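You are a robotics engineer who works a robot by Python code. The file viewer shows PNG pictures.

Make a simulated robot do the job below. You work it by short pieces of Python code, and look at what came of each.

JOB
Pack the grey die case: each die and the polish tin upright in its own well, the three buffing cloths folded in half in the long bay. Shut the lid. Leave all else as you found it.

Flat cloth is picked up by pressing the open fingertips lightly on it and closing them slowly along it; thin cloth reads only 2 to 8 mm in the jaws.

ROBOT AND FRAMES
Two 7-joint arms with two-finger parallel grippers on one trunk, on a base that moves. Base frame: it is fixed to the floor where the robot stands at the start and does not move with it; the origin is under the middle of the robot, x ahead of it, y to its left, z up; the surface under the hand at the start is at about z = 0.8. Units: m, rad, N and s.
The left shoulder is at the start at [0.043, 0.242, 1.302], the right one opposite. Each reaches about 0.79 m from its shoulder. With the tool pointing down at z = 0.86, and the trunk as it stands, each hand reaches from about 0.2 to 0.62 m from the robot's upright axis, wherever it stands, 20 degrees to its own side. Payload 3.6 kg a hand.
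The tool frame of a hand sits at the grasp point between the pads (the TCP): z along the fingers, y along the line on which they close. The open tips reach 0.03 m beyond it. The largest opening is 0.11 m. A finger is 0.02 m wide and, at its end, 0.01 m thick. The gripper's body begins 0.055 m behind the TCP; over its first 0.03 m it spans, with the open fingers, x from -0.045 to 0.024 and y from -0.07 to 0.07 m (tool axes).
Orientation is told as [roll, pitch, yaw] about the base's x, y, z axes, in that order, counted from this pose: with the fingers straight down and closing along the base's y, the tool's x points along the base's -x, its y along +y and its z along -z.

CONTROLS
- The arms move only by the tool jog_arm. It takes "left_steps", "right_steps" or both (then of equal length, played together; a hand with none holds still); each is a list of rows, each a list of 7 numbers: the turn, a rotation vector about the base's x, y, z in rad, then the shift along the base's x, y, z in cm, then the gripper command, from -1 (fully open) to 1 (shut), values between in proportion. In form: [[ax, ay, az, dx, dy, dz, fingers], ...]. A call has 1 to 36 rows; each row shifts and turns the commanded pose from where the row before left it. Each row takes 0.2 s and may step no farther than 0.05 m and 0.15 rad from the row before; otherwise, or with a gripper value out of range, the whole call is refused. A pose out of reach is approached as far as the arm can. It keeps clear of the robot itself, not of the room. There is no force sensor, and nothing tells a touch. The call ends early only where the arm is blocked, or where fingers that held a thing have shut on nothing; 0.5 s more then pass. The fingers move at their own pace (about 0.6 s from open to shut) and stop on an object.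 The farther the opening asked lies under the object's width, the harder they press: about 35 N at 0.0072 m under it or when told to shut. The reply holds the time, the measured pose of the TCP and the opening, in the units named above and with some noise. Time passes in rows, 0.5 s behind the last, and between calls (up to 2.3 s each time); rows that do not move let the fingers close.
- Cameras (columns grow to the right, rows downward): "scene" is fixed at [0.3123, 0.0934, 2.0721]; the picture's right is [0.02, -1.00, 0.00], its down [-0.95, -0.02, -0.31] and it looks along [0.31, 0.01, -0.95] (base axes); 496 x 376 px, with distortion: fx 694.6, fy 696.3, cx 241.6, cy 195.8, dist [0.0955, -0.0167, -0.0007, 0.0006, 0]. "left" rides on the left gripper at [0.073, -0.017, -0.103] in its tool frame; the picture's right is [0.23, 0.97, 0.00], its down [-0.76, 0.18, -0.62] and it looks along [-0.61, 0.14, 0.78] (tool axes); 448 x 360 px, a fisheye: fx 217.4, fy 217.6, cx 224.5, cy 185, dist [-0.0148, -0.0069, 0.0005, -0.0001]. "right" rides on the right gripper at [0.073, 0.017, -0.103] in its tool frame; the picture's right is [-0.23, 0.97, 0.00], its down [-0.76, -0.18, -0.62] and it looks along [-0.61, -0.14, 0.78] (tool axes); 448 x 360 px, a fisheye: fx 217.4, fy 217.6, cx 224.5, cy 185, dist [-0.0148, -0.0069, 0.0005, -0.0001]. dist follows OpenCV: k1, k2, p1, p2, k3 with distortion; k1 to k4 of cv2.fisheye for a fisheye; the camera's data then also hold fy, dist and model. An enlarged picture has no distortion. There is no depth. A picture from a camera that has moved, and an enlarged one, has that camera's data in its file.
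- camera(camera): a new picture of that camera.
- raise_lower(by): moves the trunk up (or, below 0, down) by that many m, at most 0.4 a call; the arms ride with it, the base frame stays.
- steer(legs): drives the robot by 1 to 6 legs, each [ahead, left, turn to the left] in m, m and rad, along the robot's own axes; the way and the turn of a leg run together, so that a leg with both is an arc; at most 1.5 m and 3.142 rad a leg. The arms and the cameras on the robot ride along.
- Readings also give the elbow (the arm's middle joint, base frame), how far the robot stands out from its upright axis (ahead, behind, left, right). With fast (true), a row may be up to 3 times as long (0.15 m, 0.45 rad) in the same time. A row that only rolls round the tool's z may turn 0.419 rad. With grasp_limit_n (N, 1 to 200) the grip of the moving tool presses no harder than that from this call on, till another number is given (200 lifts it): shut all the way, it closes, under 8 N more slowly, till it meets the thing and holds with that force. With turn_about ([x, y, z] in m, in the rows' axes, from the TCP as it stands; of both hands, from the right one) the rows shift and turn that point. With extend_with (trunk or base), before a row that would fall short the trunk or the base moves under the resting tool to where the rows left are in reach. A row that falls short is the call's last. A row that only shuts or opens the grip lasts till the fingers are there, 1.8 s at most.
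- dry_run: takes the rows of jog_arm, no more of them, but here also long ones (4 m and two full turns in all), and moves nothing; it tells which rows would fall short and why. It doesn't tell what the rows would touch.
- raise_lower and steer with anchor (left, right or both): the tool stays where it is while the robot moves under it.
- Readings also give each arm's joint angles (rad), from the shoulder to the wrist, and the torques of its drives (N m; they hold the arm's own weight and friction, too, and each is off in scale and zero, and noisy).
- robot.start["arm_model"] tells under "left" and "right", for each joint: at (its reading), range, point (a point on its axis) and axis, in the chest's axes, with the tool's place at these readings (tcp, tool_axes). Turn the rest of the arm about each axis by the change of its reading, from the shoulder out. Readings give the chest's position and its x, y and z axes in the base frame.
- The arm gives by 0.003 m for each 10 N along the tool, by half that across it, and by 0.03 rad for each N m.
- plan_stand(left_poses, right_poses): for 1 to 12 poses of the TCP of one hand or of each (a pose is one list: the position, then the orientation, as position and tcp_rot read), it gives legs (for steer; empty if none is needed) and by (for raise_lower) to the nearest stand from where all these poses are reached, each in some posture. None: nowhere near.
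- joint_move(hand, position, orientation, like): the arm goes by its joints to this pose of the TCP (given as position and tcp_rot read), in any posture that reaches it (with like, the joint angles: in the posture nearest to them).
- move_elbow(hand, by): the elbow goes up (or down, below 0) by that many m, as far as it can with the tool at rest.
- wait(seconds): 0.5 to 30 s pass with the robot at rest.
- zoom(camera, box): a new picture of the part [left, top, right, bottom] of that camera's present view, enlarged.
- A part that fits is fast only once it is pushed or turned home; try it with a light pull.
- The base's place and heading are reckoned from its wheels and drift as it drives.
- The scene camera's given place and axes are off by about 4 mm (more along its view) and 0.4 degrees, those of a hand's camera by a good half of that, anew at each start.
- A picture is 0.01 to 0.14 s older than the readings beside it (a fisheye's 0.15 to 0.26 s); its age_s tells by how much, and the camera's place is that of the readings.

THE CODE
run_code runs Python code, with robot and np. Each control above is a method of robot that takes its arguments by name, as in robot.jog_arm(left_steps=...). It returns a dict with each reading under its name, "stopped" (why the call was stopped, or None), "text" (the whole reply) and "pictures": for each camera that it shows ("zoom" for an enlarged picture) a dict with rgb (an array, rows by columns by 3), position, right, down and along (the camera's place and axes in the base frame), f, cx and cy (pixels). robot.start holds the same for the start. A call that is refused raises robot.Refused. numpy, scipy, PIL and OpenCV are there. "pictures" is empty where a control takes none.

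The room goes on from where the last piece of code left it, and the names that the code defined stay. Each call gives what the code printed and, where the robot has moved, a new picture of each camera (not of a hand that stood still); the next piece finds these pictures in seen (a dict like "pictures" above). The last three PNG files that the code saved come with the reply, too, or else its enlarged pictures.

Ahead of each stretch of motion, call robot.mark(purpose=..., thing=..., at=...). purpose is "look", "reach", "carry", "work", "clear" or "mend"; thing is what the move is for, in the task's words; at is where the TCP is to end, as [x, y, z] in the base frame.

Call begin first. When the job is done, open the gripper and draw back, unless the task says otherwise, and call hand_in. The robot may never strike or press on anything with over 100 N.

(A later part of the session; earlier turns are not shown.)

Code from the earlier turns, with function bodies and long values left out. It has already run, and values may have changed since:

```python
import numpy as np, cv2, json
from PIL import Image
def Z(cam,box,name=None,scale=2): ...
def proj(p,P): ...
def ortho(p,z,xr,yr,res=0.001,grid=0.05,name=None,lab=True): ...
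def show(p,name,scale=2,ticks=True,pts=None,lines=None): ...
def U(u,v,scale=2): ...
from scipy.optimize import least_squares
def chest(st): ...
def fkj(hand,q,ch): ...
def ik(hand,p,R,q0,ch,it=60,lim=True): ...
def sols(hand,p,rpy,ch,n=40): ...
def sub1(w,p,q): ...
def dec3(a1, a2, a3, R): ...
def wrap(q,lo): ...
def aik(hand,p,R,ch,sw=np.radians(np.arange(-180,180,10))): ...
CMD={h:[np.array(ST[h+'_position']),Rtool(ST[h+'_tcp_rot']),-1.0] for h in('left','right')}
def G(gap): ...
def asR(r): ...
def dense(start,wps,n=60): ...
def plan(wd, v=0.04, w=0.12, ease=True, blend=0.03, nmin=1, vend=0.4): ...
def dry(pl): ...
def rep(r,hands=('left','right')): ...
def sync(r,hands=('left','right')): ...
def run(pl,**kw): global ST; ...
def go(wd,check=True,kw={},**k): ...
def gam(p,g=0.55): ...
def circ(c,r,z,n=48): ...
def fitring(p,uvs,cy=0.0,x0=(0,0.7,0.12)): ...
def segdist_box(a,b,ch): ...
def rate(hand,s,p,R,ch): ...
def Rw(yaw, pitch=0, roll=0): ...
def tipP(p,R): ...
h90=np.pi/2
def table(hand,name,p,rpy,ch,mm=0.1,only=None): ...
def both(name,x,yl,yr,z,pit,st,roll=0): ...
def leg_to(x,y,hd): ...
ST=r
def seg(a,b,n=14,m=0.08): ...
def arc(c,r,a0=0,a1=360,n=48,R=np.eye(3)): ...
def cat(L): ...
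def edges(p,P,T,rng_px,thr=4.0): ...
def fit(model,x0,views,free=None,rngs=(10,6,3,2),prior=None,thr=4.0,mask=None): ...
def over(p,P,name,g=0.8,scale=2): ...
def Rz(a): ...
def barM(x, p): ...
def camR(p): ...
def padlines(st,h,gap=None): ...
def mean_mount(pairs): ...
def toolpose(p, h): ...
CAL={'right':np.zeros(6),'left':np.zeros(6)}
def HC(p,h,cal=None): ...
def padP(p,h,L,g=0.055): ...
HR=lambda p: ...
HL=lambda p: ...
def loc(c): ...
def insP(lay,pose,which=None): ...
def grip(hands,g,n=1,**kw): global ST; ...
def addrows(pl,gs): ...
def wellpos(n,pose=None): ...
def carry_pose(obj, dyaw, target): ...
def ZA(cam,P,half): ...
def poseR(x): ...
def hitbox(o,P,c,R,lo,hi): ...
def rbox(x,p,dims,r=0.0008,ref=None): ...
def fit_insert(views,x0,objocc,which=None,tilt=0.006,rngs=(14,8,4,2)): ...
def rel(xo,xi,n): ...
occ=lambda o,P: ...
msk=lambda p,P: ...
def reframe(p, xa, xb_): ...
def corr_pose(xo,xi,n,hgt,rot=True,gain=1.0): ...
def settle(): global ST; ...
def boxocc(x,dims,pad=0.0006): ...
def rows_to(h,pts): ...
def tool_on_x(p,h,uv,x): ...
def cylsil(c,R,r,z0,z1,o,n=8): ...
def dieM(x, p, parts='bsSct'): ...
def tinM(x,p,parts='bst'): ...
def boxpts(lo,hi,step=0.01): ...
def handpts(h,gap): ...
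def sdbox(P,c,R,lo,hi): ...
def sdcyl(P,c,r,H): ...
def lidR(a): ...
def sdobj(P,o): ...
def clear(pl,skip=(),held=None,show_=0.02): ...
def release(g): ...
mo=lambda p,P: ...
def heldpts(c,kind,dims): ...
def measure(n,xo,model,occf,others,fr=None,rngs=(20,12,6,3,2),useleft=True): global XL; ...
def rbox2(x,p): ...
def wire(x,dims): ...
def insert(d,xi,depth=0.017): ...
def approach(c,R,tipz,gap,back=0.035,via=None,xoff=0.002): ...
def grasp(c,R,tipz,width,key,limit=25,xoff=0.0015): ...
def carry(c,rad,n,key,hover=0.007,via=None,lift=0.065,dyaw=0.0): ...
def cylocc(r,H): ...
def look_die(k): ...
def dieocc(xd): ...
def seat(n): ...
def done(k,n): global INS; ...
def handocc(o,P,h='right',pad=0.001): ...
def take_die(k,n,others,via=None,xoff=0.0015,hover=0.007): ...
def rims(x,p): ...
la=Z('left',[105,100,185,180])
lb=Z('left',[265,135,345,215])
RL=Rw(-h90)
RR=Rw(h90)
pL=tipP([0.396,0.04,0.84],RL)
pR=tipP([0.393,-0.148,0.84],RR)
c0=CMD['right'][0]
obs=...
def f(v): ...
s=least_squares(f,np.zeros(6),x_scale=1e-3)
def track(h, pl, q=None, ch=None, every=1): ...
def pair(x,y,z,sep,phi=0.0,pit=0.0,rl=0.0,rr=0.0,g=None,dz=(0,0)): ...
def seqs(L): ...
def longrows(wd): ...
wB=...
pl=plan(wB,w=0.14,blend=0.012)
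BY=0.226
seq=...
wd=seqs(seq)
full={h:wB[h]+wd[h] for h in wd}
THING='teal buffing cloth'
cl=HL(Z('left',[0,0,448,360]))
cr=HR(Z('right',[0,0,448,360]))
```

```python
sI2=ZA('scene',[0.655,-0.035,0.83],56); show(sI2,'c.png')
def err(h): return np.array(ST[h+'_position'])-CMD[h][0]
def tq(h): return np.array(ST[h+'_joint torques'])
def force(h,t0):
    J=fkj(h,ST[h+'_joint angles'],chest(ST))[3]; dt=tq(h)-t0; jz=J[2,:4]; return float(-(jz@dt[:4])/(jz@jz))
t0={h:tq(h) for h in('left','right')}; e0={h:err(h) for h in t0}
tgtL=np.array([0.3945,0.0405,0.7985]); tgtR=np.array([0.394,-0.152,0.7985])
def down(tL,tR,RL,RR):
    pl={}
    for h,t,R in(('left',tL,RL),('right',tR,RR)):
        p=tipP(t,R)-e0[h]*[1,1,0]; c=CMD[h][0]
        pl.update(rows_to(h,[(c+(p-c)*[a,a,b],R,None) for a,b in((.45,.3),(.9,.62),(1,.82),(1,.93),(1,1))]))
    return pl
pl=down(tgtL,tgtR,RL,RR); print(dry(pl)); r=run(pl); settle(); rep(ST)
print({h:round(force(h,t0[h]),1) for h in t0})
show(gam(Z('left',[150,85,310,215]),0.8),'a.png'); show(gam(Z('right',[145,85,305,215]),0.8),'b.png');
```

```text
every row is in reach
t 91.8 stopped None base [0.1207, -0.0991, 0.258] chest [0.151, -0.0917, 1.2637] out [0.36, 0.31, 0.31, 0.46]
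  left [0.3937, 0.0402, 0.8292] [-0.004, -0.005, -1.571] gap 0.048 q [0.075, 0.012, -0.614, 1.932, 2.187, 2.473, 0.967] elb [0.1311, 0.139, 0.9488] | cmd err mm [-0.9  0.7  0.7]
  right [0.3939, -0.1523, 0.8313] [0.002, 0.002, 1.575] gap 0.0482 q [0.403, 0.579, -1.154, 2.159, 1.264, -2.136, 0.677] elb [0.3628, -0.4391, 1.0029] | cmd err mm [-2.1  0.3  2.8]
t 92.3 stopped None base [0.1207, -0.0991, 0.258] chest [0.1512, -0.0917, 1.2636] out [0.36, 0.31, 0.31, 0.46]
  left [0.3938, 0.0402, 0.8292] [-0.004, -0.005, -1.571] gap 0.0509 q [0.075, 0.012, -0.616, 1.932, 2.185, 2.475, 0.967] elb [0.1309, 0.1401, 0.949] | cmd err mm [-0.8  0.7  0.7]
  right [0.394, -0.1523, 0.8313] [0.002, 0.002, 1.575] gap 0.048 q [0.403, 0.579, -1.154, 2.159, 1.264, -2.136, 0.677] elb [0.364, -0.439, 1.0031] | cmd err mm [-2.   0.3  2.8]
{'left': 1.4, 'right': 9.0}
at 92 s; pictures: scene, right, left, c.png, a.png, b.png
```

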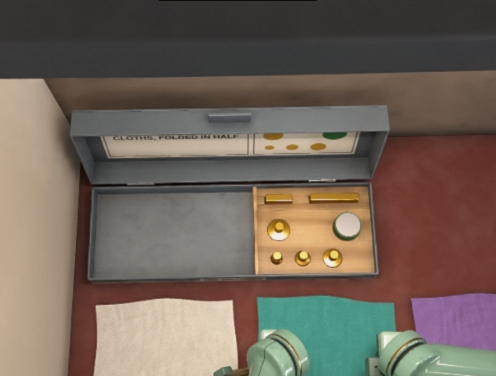

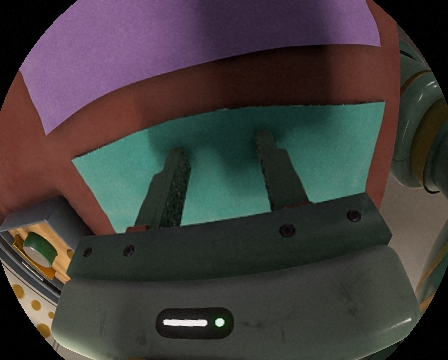

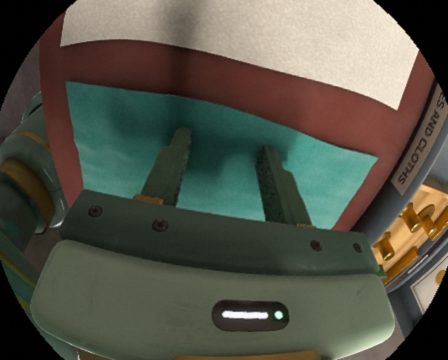

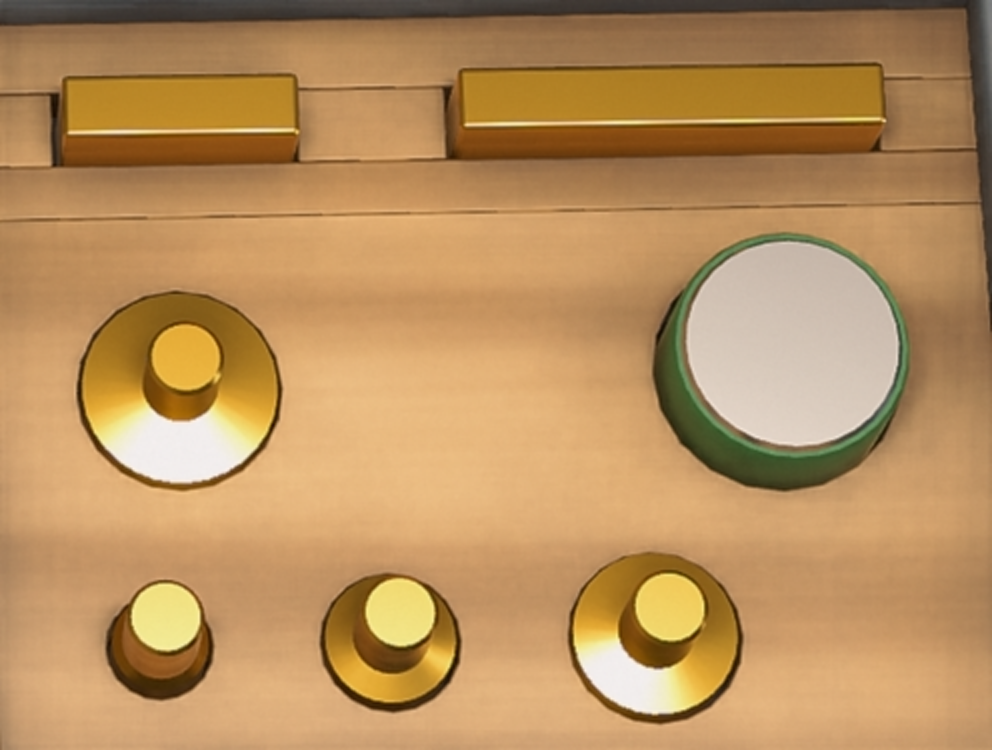

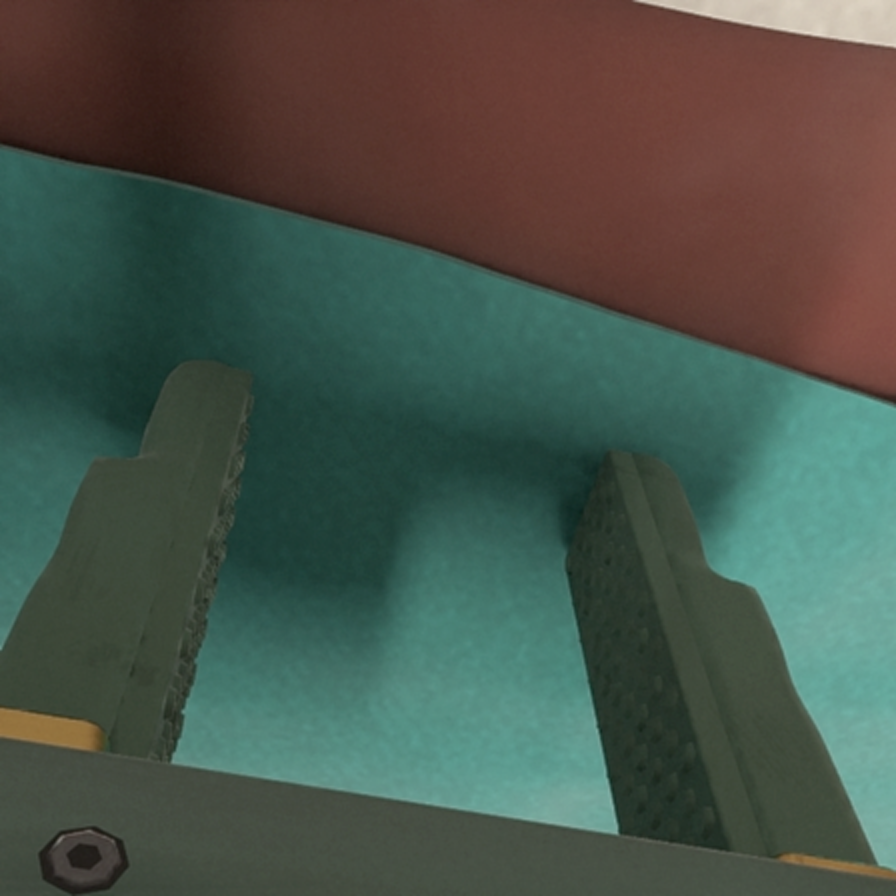

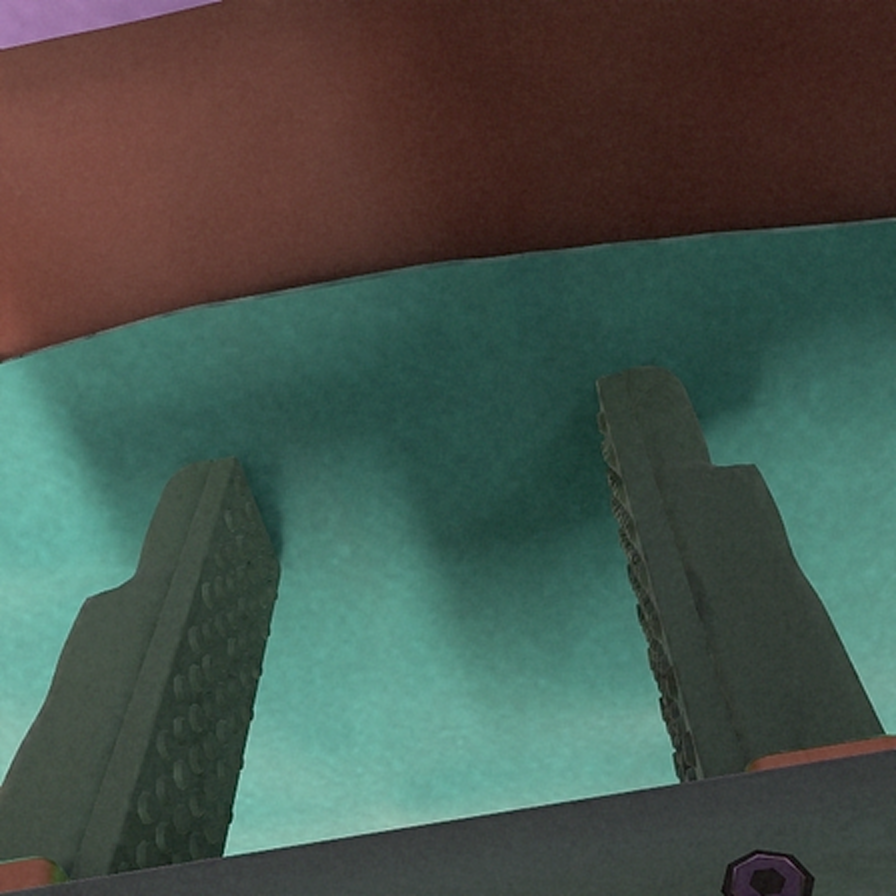

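```python
robot.mark(purpose='work',thing=THING,at=[0.394,-0.152,0.83])
def pinch(dzl,dzr,gaps=(0.043,0.036,0.029,0.022,0.015,0.0)):
    pl={}
    for h,dz in(('left',dzl),('right',dzr)):
        pl.update(rows_to(h,[(CMD[h][0]+[0,0,dz],None,None),(None,None,None)]+[(None,None,G(g)) for g in gaps]))
    return run(pl,grasp_limit_n=200)
r=pinch(-0.0015,0.0005); settle(); print({h:round(force(h,t0[h]),1) for h in t0})
show(gam(Z('left',[150,65,310,215]),0.8),'a.png'); show(gam(Z('right',[145,65,305,215]),0.8),'b.png');
```

```text
t 100.0 stopped None base [0.1207, -0.099, 0.258] chest [0.1513, -0.0915, 1.2636] out [0.36, 0.31, 0.31, 0.46]
  left [0.394, 0.0398, 0.8289] [0.0, -0.002, -1.569] gap 0.0022 q [0.073, 0.009, -0.616, 1.932, 2.18, 2.471, 0.969] elb [0.131, 0.1379, 0.9491] | cmd err mm [-0.6  0.3  1.9]
  right [0.3955, -0.1521, 0.8314] [-0.005, 0.004, 1.573] gap 0.0053 q [0.403, 0.579, -1.154, 2.159, 1.258, -2.138, 0.681] elb [0.364, -0.4391, 1.004] | cmd err mm [-0.5  0.5  2.4]
{'left': 1.6, 'right': 14.3}
at 101 s; pictures: scene, right, left, a.png, b.png
```

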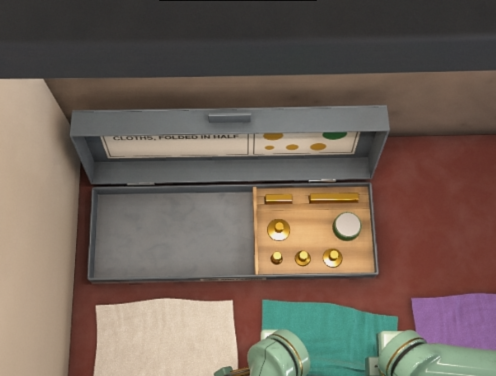

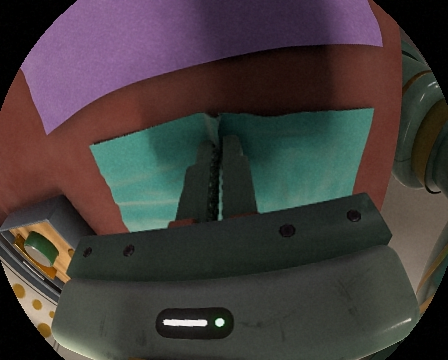

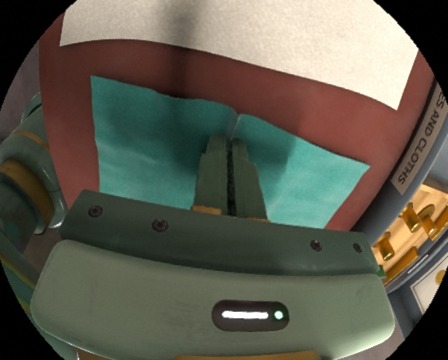

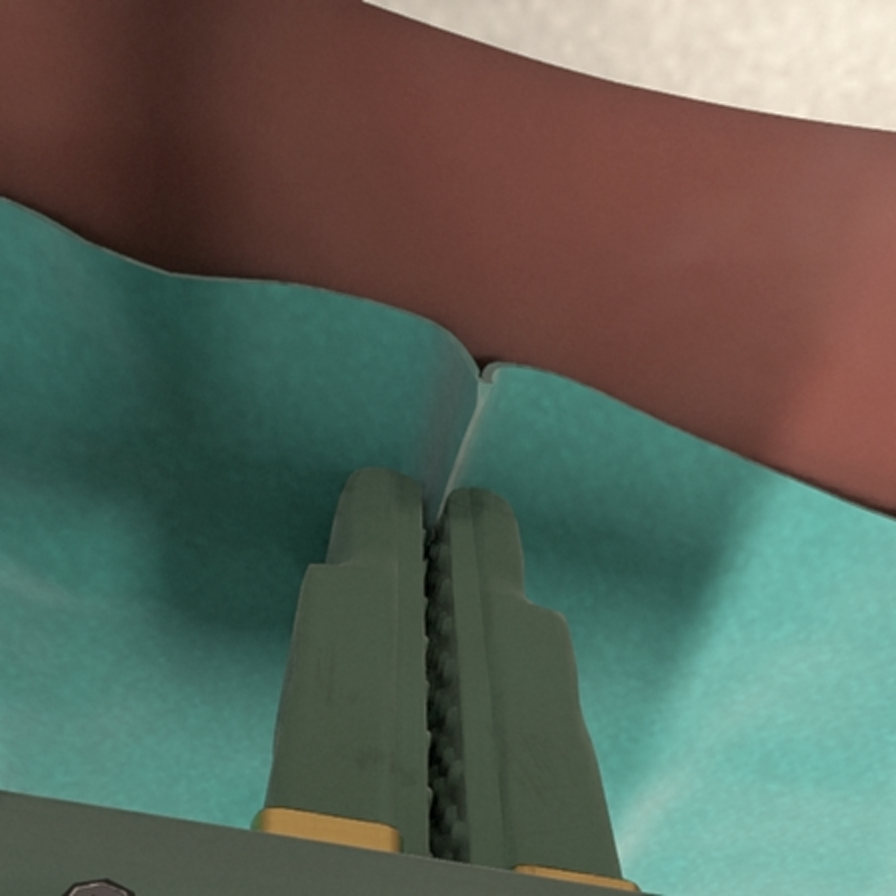

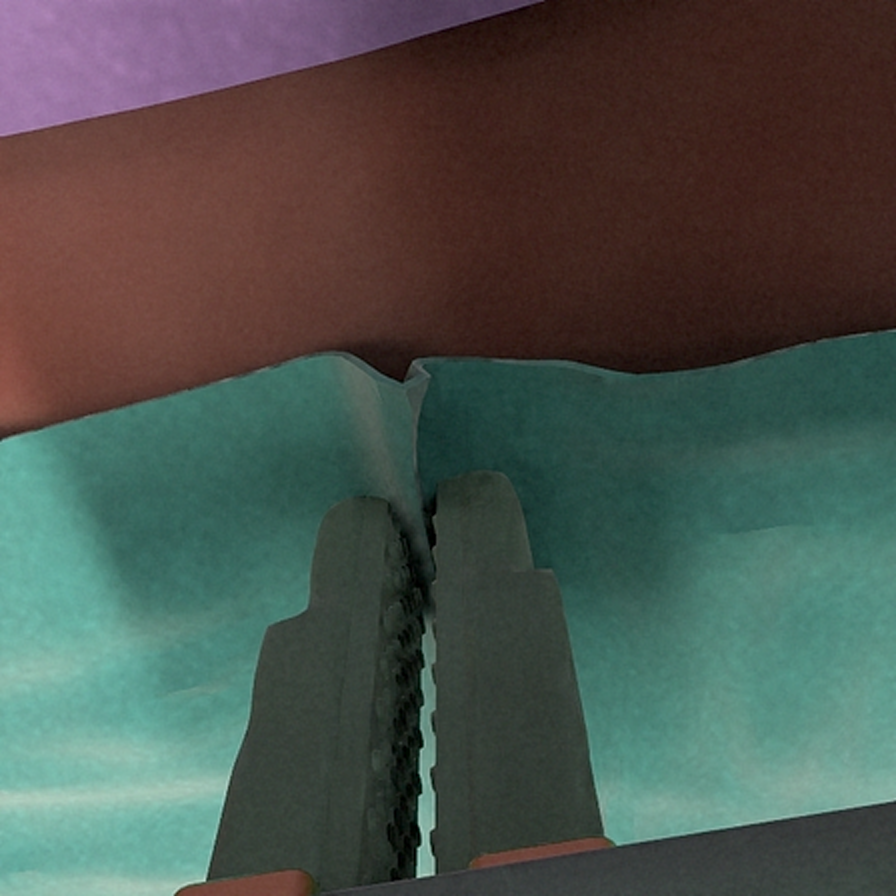

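```python
cl=HL(Z('left',[0,0,448,360])); cr=HR(Z('right',[0,0,448,360]))
A=ortho(cl,0.7995,(0.24,0.56),(-0.04,0.12),res=0.0004); B=ortho(cr,0.8017,(0.24,0.56),(-0.23,-0.07),res=0.0004)
Image.fromarray(np.hstack([A,B])).save('a.png')
```

```text
at 101 s; pictures: a.png
```

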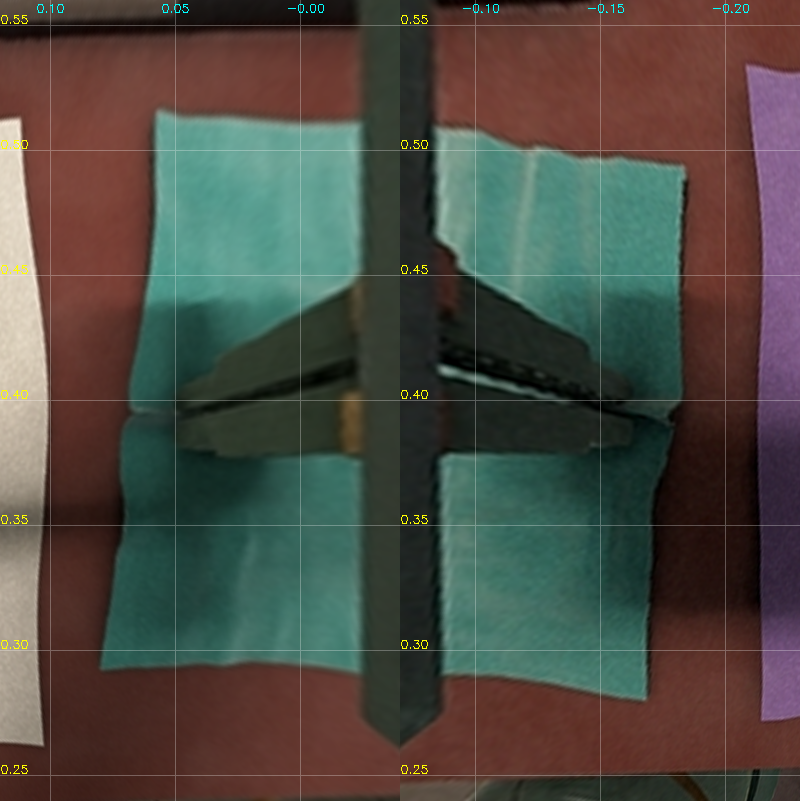

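```python
robot.mark(purpose='mend',thing=THING,at=[0.388,-0.152,0.837])
pl={}
for h,z in(('left',0.8289+0.005),('right',0.8314+0.005)):
    c=CMD[h][0]; pl.update(rows_to(h,[([c[0],c[1],z],None,None),(None,None,G(0.055))]))
r=run(pl); settle()
def topview(zl,zr,yl,yr,xr=(0.24,0.56),name='a.png'):
    global cl,cr
    cl=HL(Z('left',[0,0,448,360])); cr=HR(Z('right',[0,0,448,360]))
    A=ortho(cl,zl,xr,(yl-0.08,yl+0.08),res=0.0004); B=ortho(cr,zr,xr,(yr-0.08,yr+0.08),res=0.0004)
    Image.fromarray(np.hstack([A,B])).save(name)
topview(0.7995,0.8017,0.04,-0.15)
show(gam(Z('left',[150,65,310,215]),0.8),'b.png'); show(gam(Z('right',[145,65,305,215]),0.8),'c.png');
```

```text
t 101.4 stopped None base [0.1207, -0.0991, 0.258] chest [0.1518, -0.0914, 1.263] out [0.36, 0.31, 0.31, 0.46]
  left [0.3947, 0.04, 0.8339] [0.0, 0.0, -1.569] gap 0.0547 q [0.094, 0.031, -0.639, 1.946, 2.182, 2.508, 0.976] elb [0.135, 0.146, 0.95] | cmd err mm [0.1 0.5 0. ]
  right [0.3938, -0.1521, 0.8366] [-0.004, 0.004, 1.573] gap 0.0552 q [0.41, 0.581, -1.155, 2.176, 1.281, -2.162, 0.707] elb [0.365, -0.4389, 1.0039] | cmd err mm [-2.2  0.5  0.2]
at 102 s; pictures: scene, right, left, a.png, b.png, c.png
```

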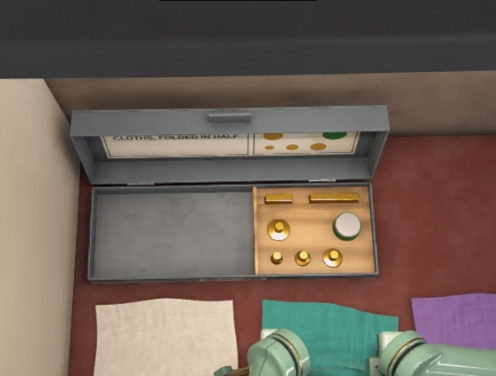

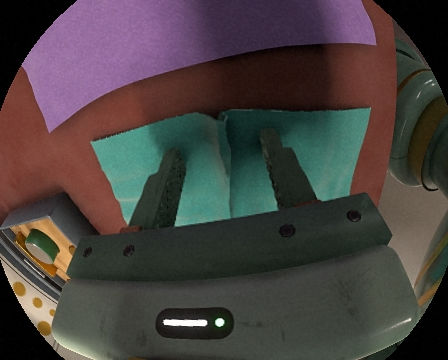

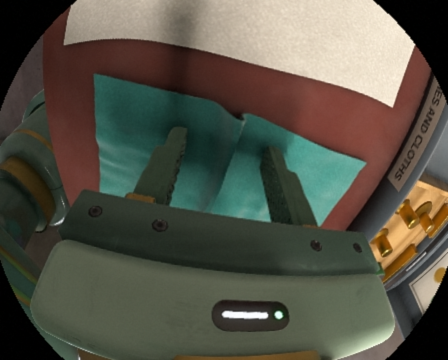

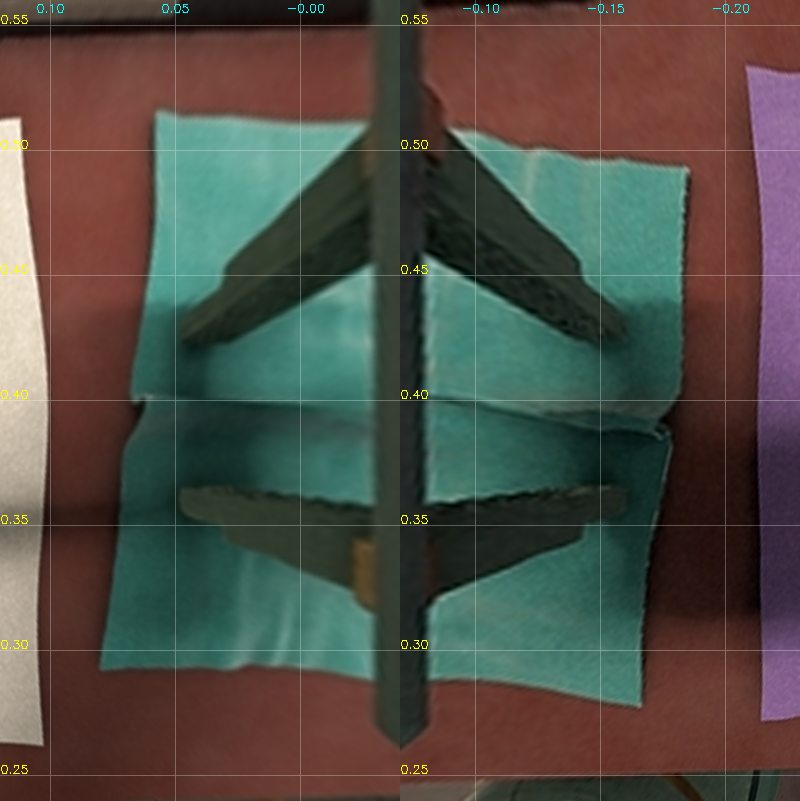

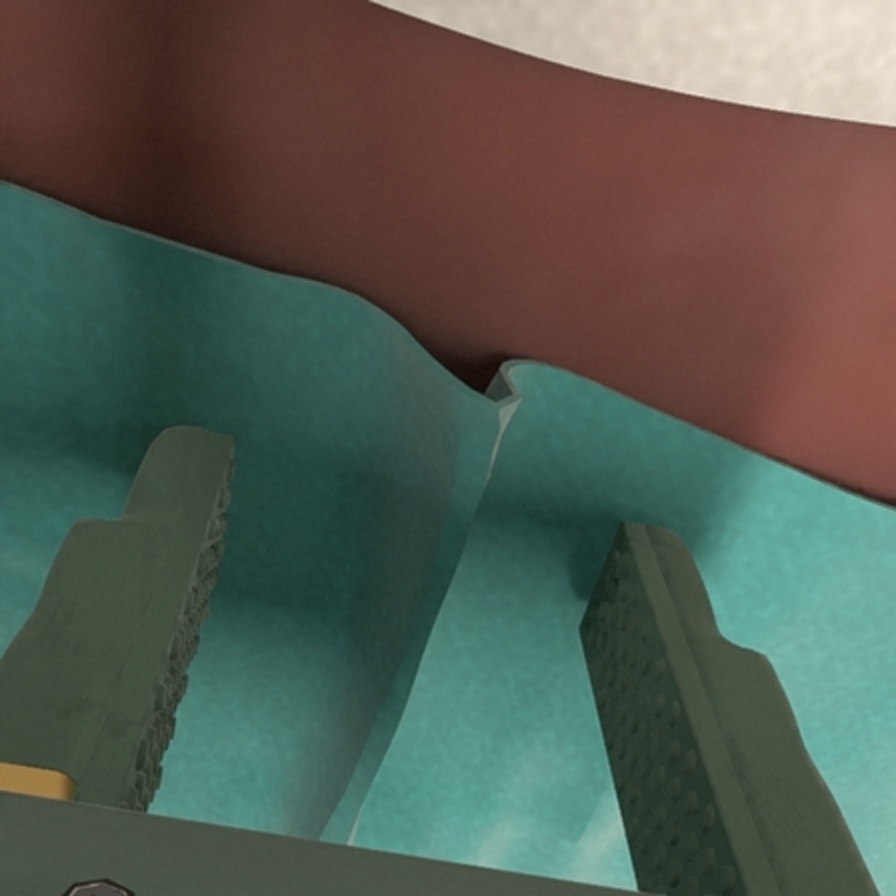

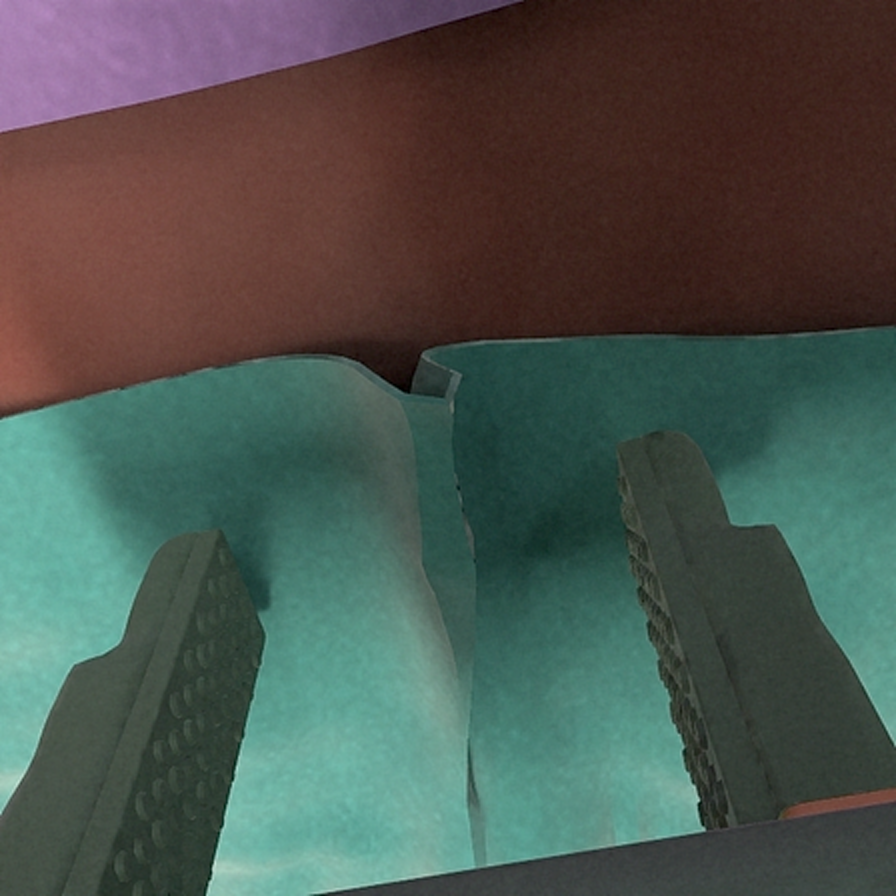

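```python
robot.mark(purpose='mend',thing=THING,at=[0.387,-0.152,0.83])
pl={}
for h,x,y,z,ex in(('left',0.403,0.038,0.8265,-0.0003),('right',0.387,-0.150,0.8290,-0.001)):
    c=CMD[h][0]; pl.update(rows_to(h,[([x-ex,y,c[2]+0.002],None,G(0.041)),(None,None,G(0.041)),([x-ex,y,z+0.003],None,None),([x-ex,y,z],None,None),(None,None,None),(None,None,G(0.03)),(None,None,G(0.018)),(None,None,1.0)]))
print(dry(pl)); r=run(pl); settle()
topview(0.7995,0.8017,0.04,-0.15)
show(gam(Z('left',[150,65,310,215]),0.8),'b.png'); show(gam(Z('right',[145,65,305,215]),0.8),'c.png');
```

```text
every row is in reach
t 109.4 stopped None base [0.1207, -0.099, 0.258] chest [0.1509, -0.0917, 1.2635] out [0.37, 0.31, 0.31, 0.46]
  left [0.4024, 0.0384, 0.8289] [-0.001, -0.006, -1.571] gap 0.0024 q [0.099, 0.0, -0.614, 1.902, 2.199, 2.463, 0.976] elb [0.1391, 0.1382, 0.9501] | cmd err mm [-0.9  0.4  2.4]
  right [0.3857, -0.1496, 0.8316] [-0.005, -0.004, 1.571] gap 0.0029 q [0.375, 0.567, -1.154, 2.173, 1.239, -2.154, 0.696] elb [0.356, -0.437, 0.9992] | cmd err mm [-2.3  0.4  2.6]
at 110 s; pictures: scene, right, left, a.png, b.png, c.png
```

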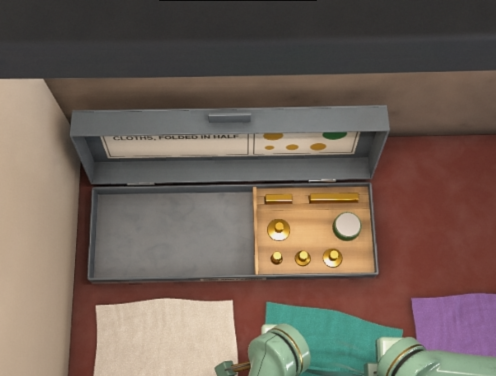

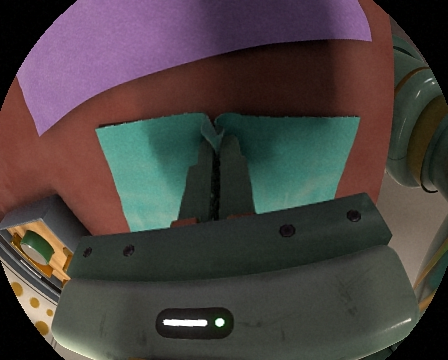

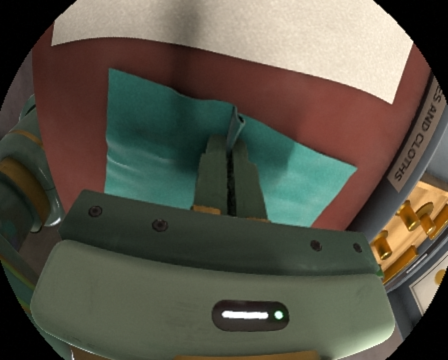

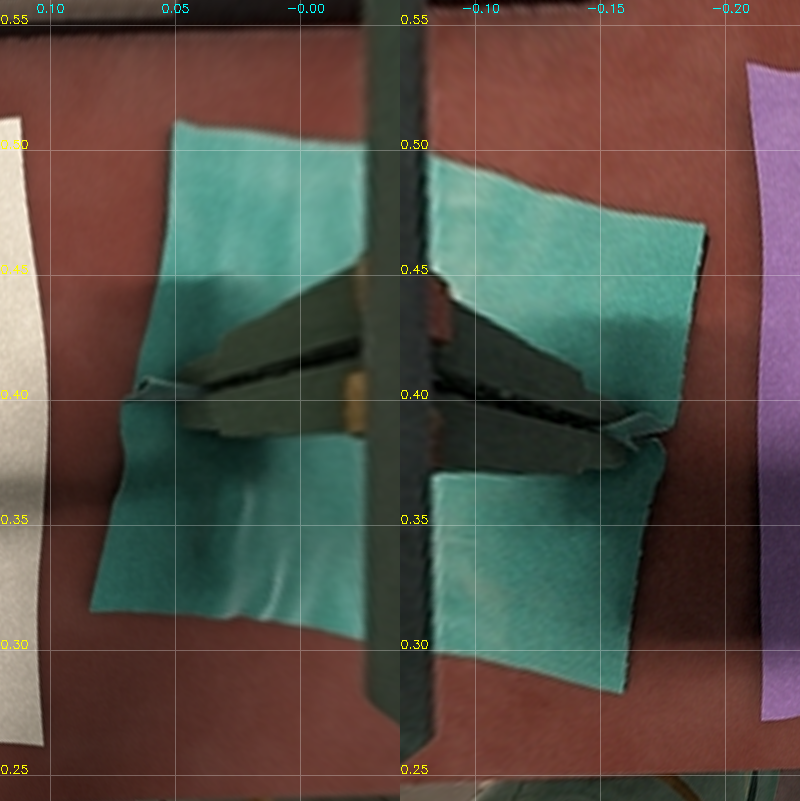

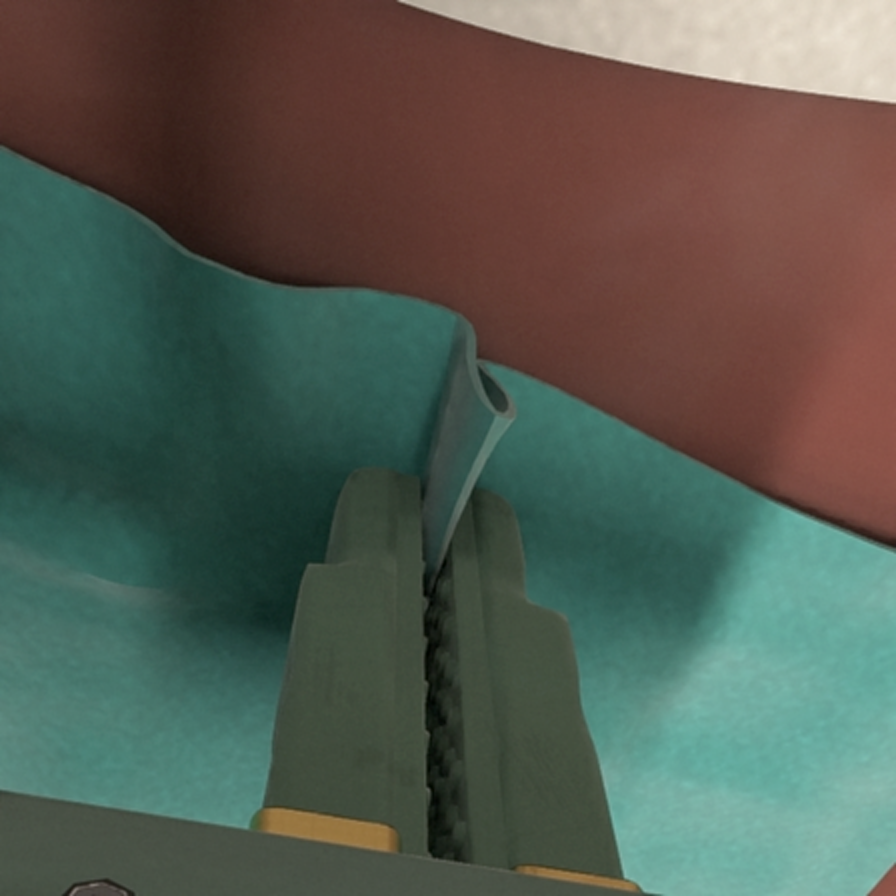

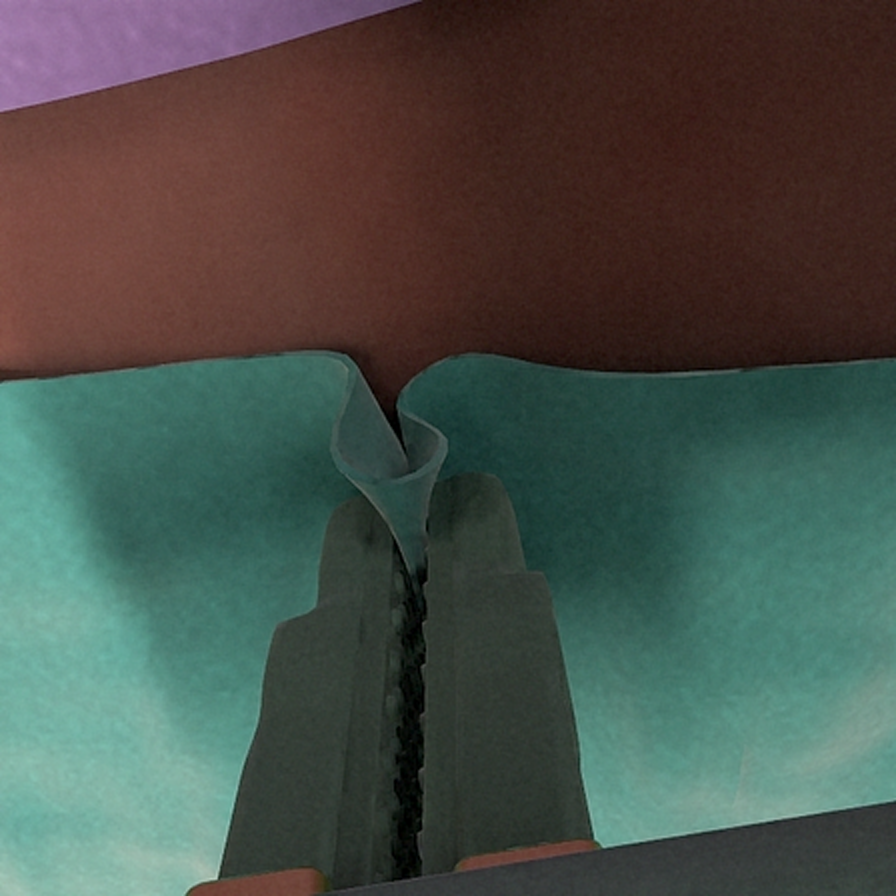

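```python
robot.mark(purpose='mend',thing=THING,at=[0.387,-0.150,0.83])
pl={}
for h,take,zc,pit,yaw in(('left',0.019,0.8289,0.03,-h90),('right',-0.012,0.8316,-0.03,h90)):
    c=CMD[h][0].copy(); Rn=Rw(yaw,pit); tip0=c+CMD[h][1][:,2]*0.03; g=abs(take)+0.0025
    T=lambda dx,z: tipP([tip0[0]+dx,tip0[1],z-0.03],Rn)
    pl.update(rows_to(h,[(T(0,zc+0.004),Rn,None),(T(take/2,zc+0.004),None,G(g)),(None,None,None),(T(take/2,zc),None,None),(T(take/2,zc-0.003),None,None),(None,None,None),
        (T(take/3,zc-0.003),None,G(g-abs(take)/3)),(T(take/6,zc-0.003),None,G(g-abs(take)*2/3)),(T(0,zc-0.003),None,G(0.002)),(None,None,1.0)]))
print(dry(pl)); r=run(pl); settle()
topview(0.7995,0.8017,0.04,-0.15)
show(gam(Z('left',[150,65,310,215]),0.8),'b.png'); show(gam(Z('right',[145,65,305,215]),0.8),'c.png');
```

```text
every row is in reach
t 112.5 stopped None base [0.1208, -0.099, 0.258] chest [0.1508, -0.0918, 1.2635] out [0.38, 0.31, 0.3, 0.46]
  left [0.405, 0.0386, 0.8289] [-0.026, -0.003, -1.569] gap 0.0024 q [0.122, -0.003, -0.614, 1.878, 2.183, 2.506, 0.949] elb [0.147, 0.1389, 0.9509] | cmd err mm [0.8 0.6 3. ]
  right [0.3831, -0.1498, 0.8317] [-0.027, -0.002, 1.576] gap 0.0026 q [0.372, 0.565, -1.168, 2.185, 1.211, -2.161, 0.709] elb [0.3548, -0.4373, 0.9991] | cmd err mm [-4.   0.2  3.1]
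at 113 s; pictures: scene, a.png, b.png, c.png
```

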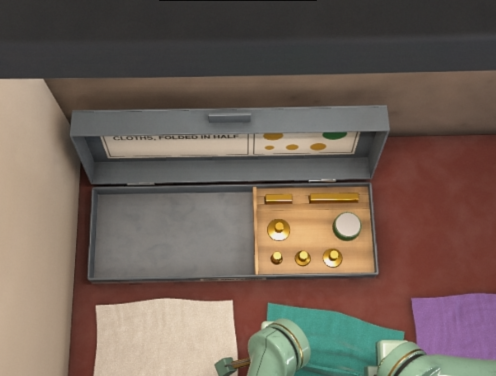

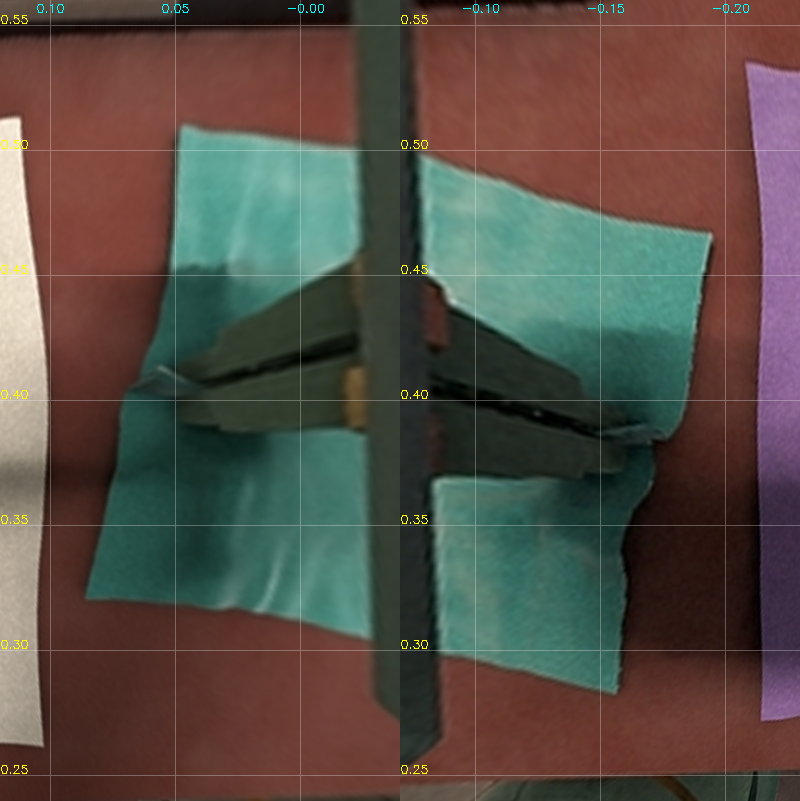

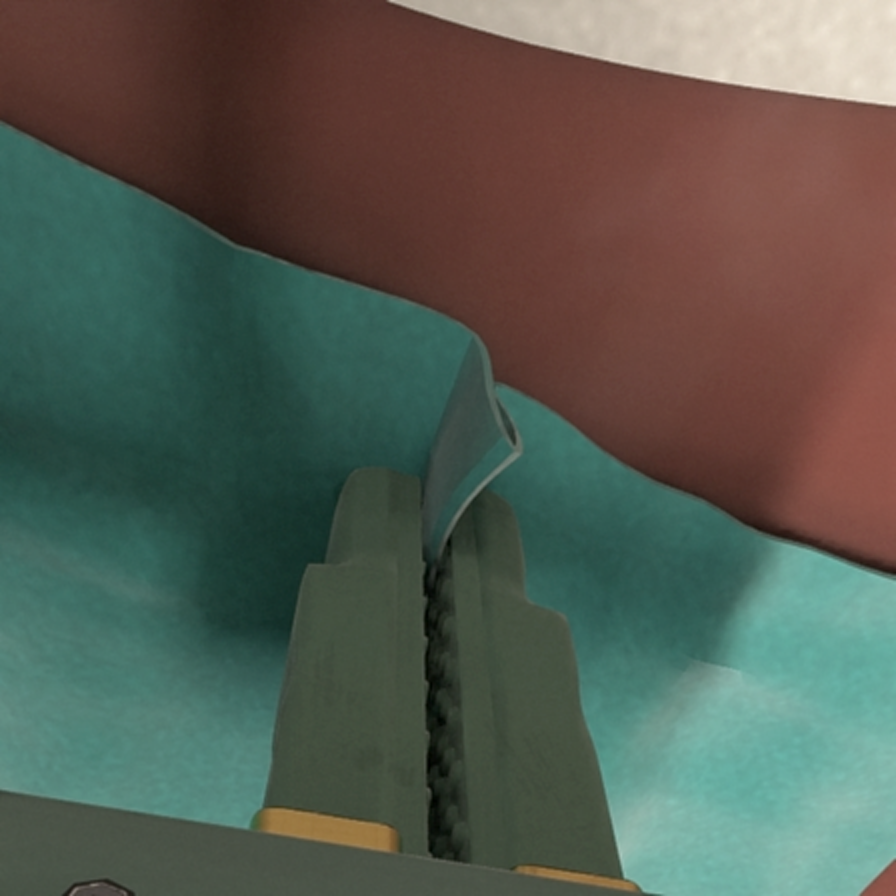

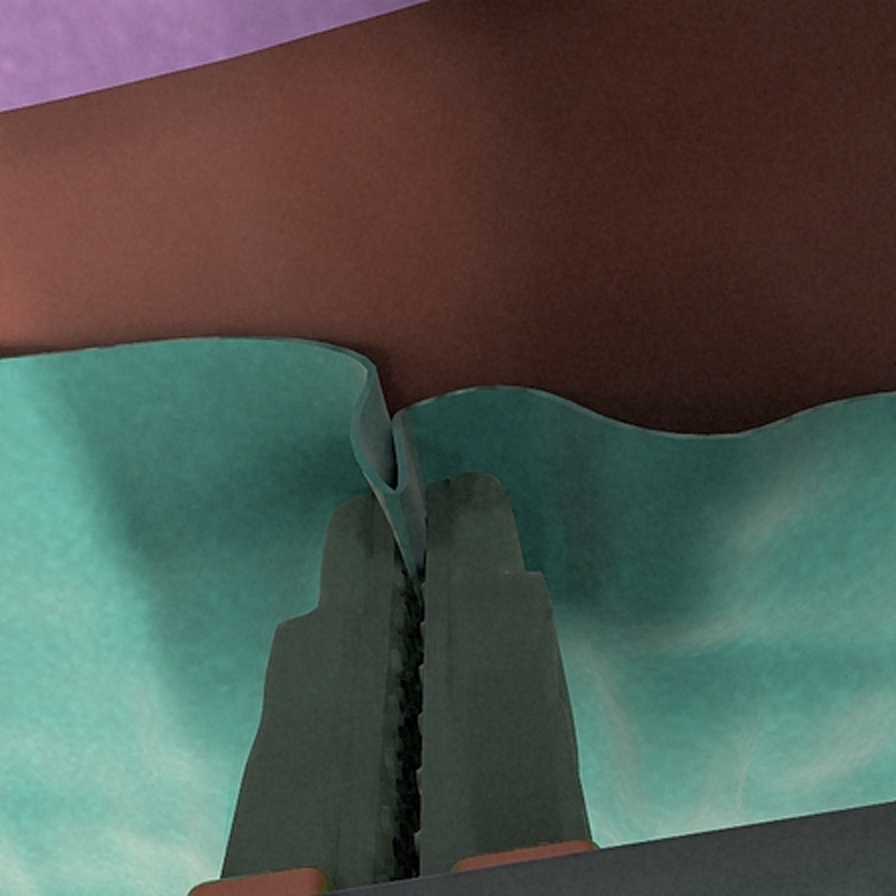

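```python
def bay_corners():
    s=ZA('scene',[0.64,0.225,0.82],100); return s
sb_=bay_corners(); ortho(sb_,0.832,(0.52,0.76),(0.03,0.41),res=0.0004,grid=0.02,name='c.png')
BY=0.226; SEP=0.190
seq=[pair(0.394,-0.0555,0.84,SEP,-0.09,-0.03),pair(0.41,-0.05,0.90,SEP,-0.04,-0.15),pair(0.45,-0.03,0.95,SEP,0,-0.3),pair(0.51,0.10,0.965,SEP,0.036,-0.4,0.1,0.1),pair(0.58,BY-0.01,0.965,SEP,0.036,-0.5,0.28,0.28),pair(0.67,BY,0.95,SEP,0.036,-0.55,0.28,0.28)]
for w in seq[:2]:
    for h in w:
        tip=w[h][0]+w[h][1][:,2]*0.03; Rn=Rw(-h90 if h=='left' else h90,-0.03 if w is seq[0] else -0.15); w[h]=(tipP(tip,Rn),Rn,None)
pl=plan(seqs(seq),v=0.028,w=0.1,blend=0.02); print(len(pl['left']['rows']),dry(pl)); clear(pl,show_=0.03)
for q,ok,e in track('left',pl)[::3]: print('   ',q.round(2),ok,e.round(2))
```

```text
21 every row is in reach
clearance mm (row): {'l/fing/table': (1.2, 0), 'l/body/wall': (19.0, 20), 'r/fing/table': (3.6, 0)}
    [ 0.13  0.02 -0.64  1.92  2.16  2.56  0.94] True [0.15 0.14 0.95]
    [ 0.38  0.23 -0.86  2.17  2.2   2.85  1.05] True [0.2  0.22 0.97]
    [ 0.53  0.3  -0.83  2.27  2.27  2.84  1.09] True [0.23 0.25 1.  ]
    [ 0.49  0.36 -0.62  2.24  2.35  2.71  1.  ] True [0.22 0.27 1.  ]
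    [ 0.47  0.36 -0.42  2.13  2.42  2.52  0.93] True [0.21 0.28 1.  ]
    [ 0.5   0.31 -0.27  1.95  2.47  2.25  0.9 ] True [0.23 0.27 1.  ]
    [ 0.62  0.18 -0.2   1.63  2.52  1.93  0.96] True [0.27 0.24 1.01]
at 113 s; pictures: scene, c.png
```

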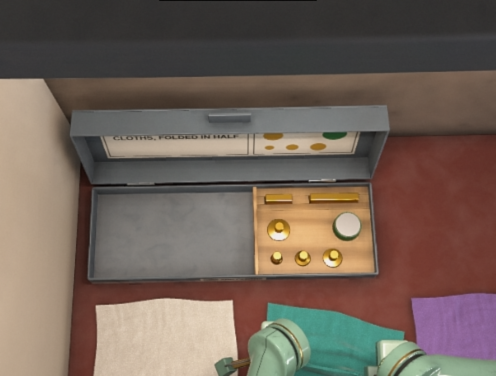

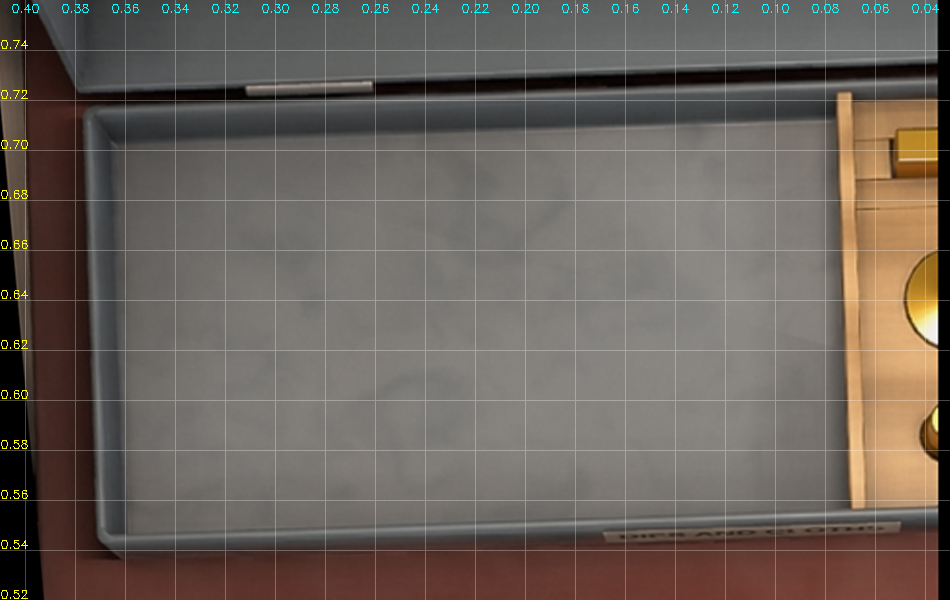

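```python
BY=0.2235
robot.mark(purpose='carry',thing=THING,at=[0.59,0.12,0.845])
pl=plan(seqs(seq[:4]),v=0.028,w=0.1,blend=0.02); t=dry(pl); print(t); assert 'short' not in t
r=run(pl); settle()
show(gam(Z('left',[130,20,330,220]),0.8),'b.png'); show(gam(Z('right',[120,20,320,220]),0.8),'c.png');
```

```text
every row is in reach
t 116.2 stopped None base [0.1207, -0.0991, 0.258] chest [0.1517, -0.0915, 1.2634] out [0.47, 0.31, 0.42, 0.34]
  left [0.4947, 0.1924, 0.9922] [0.398, 0.087, -1.503] gap 0.0024 q [0.487, 0.398, -0.489, 2.187, 2.466, 2.574, 0.99] elb [0.214, 0.287, 1.0021] | cmd err mm [-0.4  0.9 -0.3]
  right [0.5, 0.0018, 0.9927] [-0.4, -0.089, 1.642] gap 0.0026 q [1.101, 0.222, -1.37, 2.012, 1.543, -2.351, 1.059] elb [0.5012, -0.2921, 1.103] | cmd err mm [-1.9  0.1  0.2]
at 117 s; pictures: scene, right, left, b.png, c.png
```

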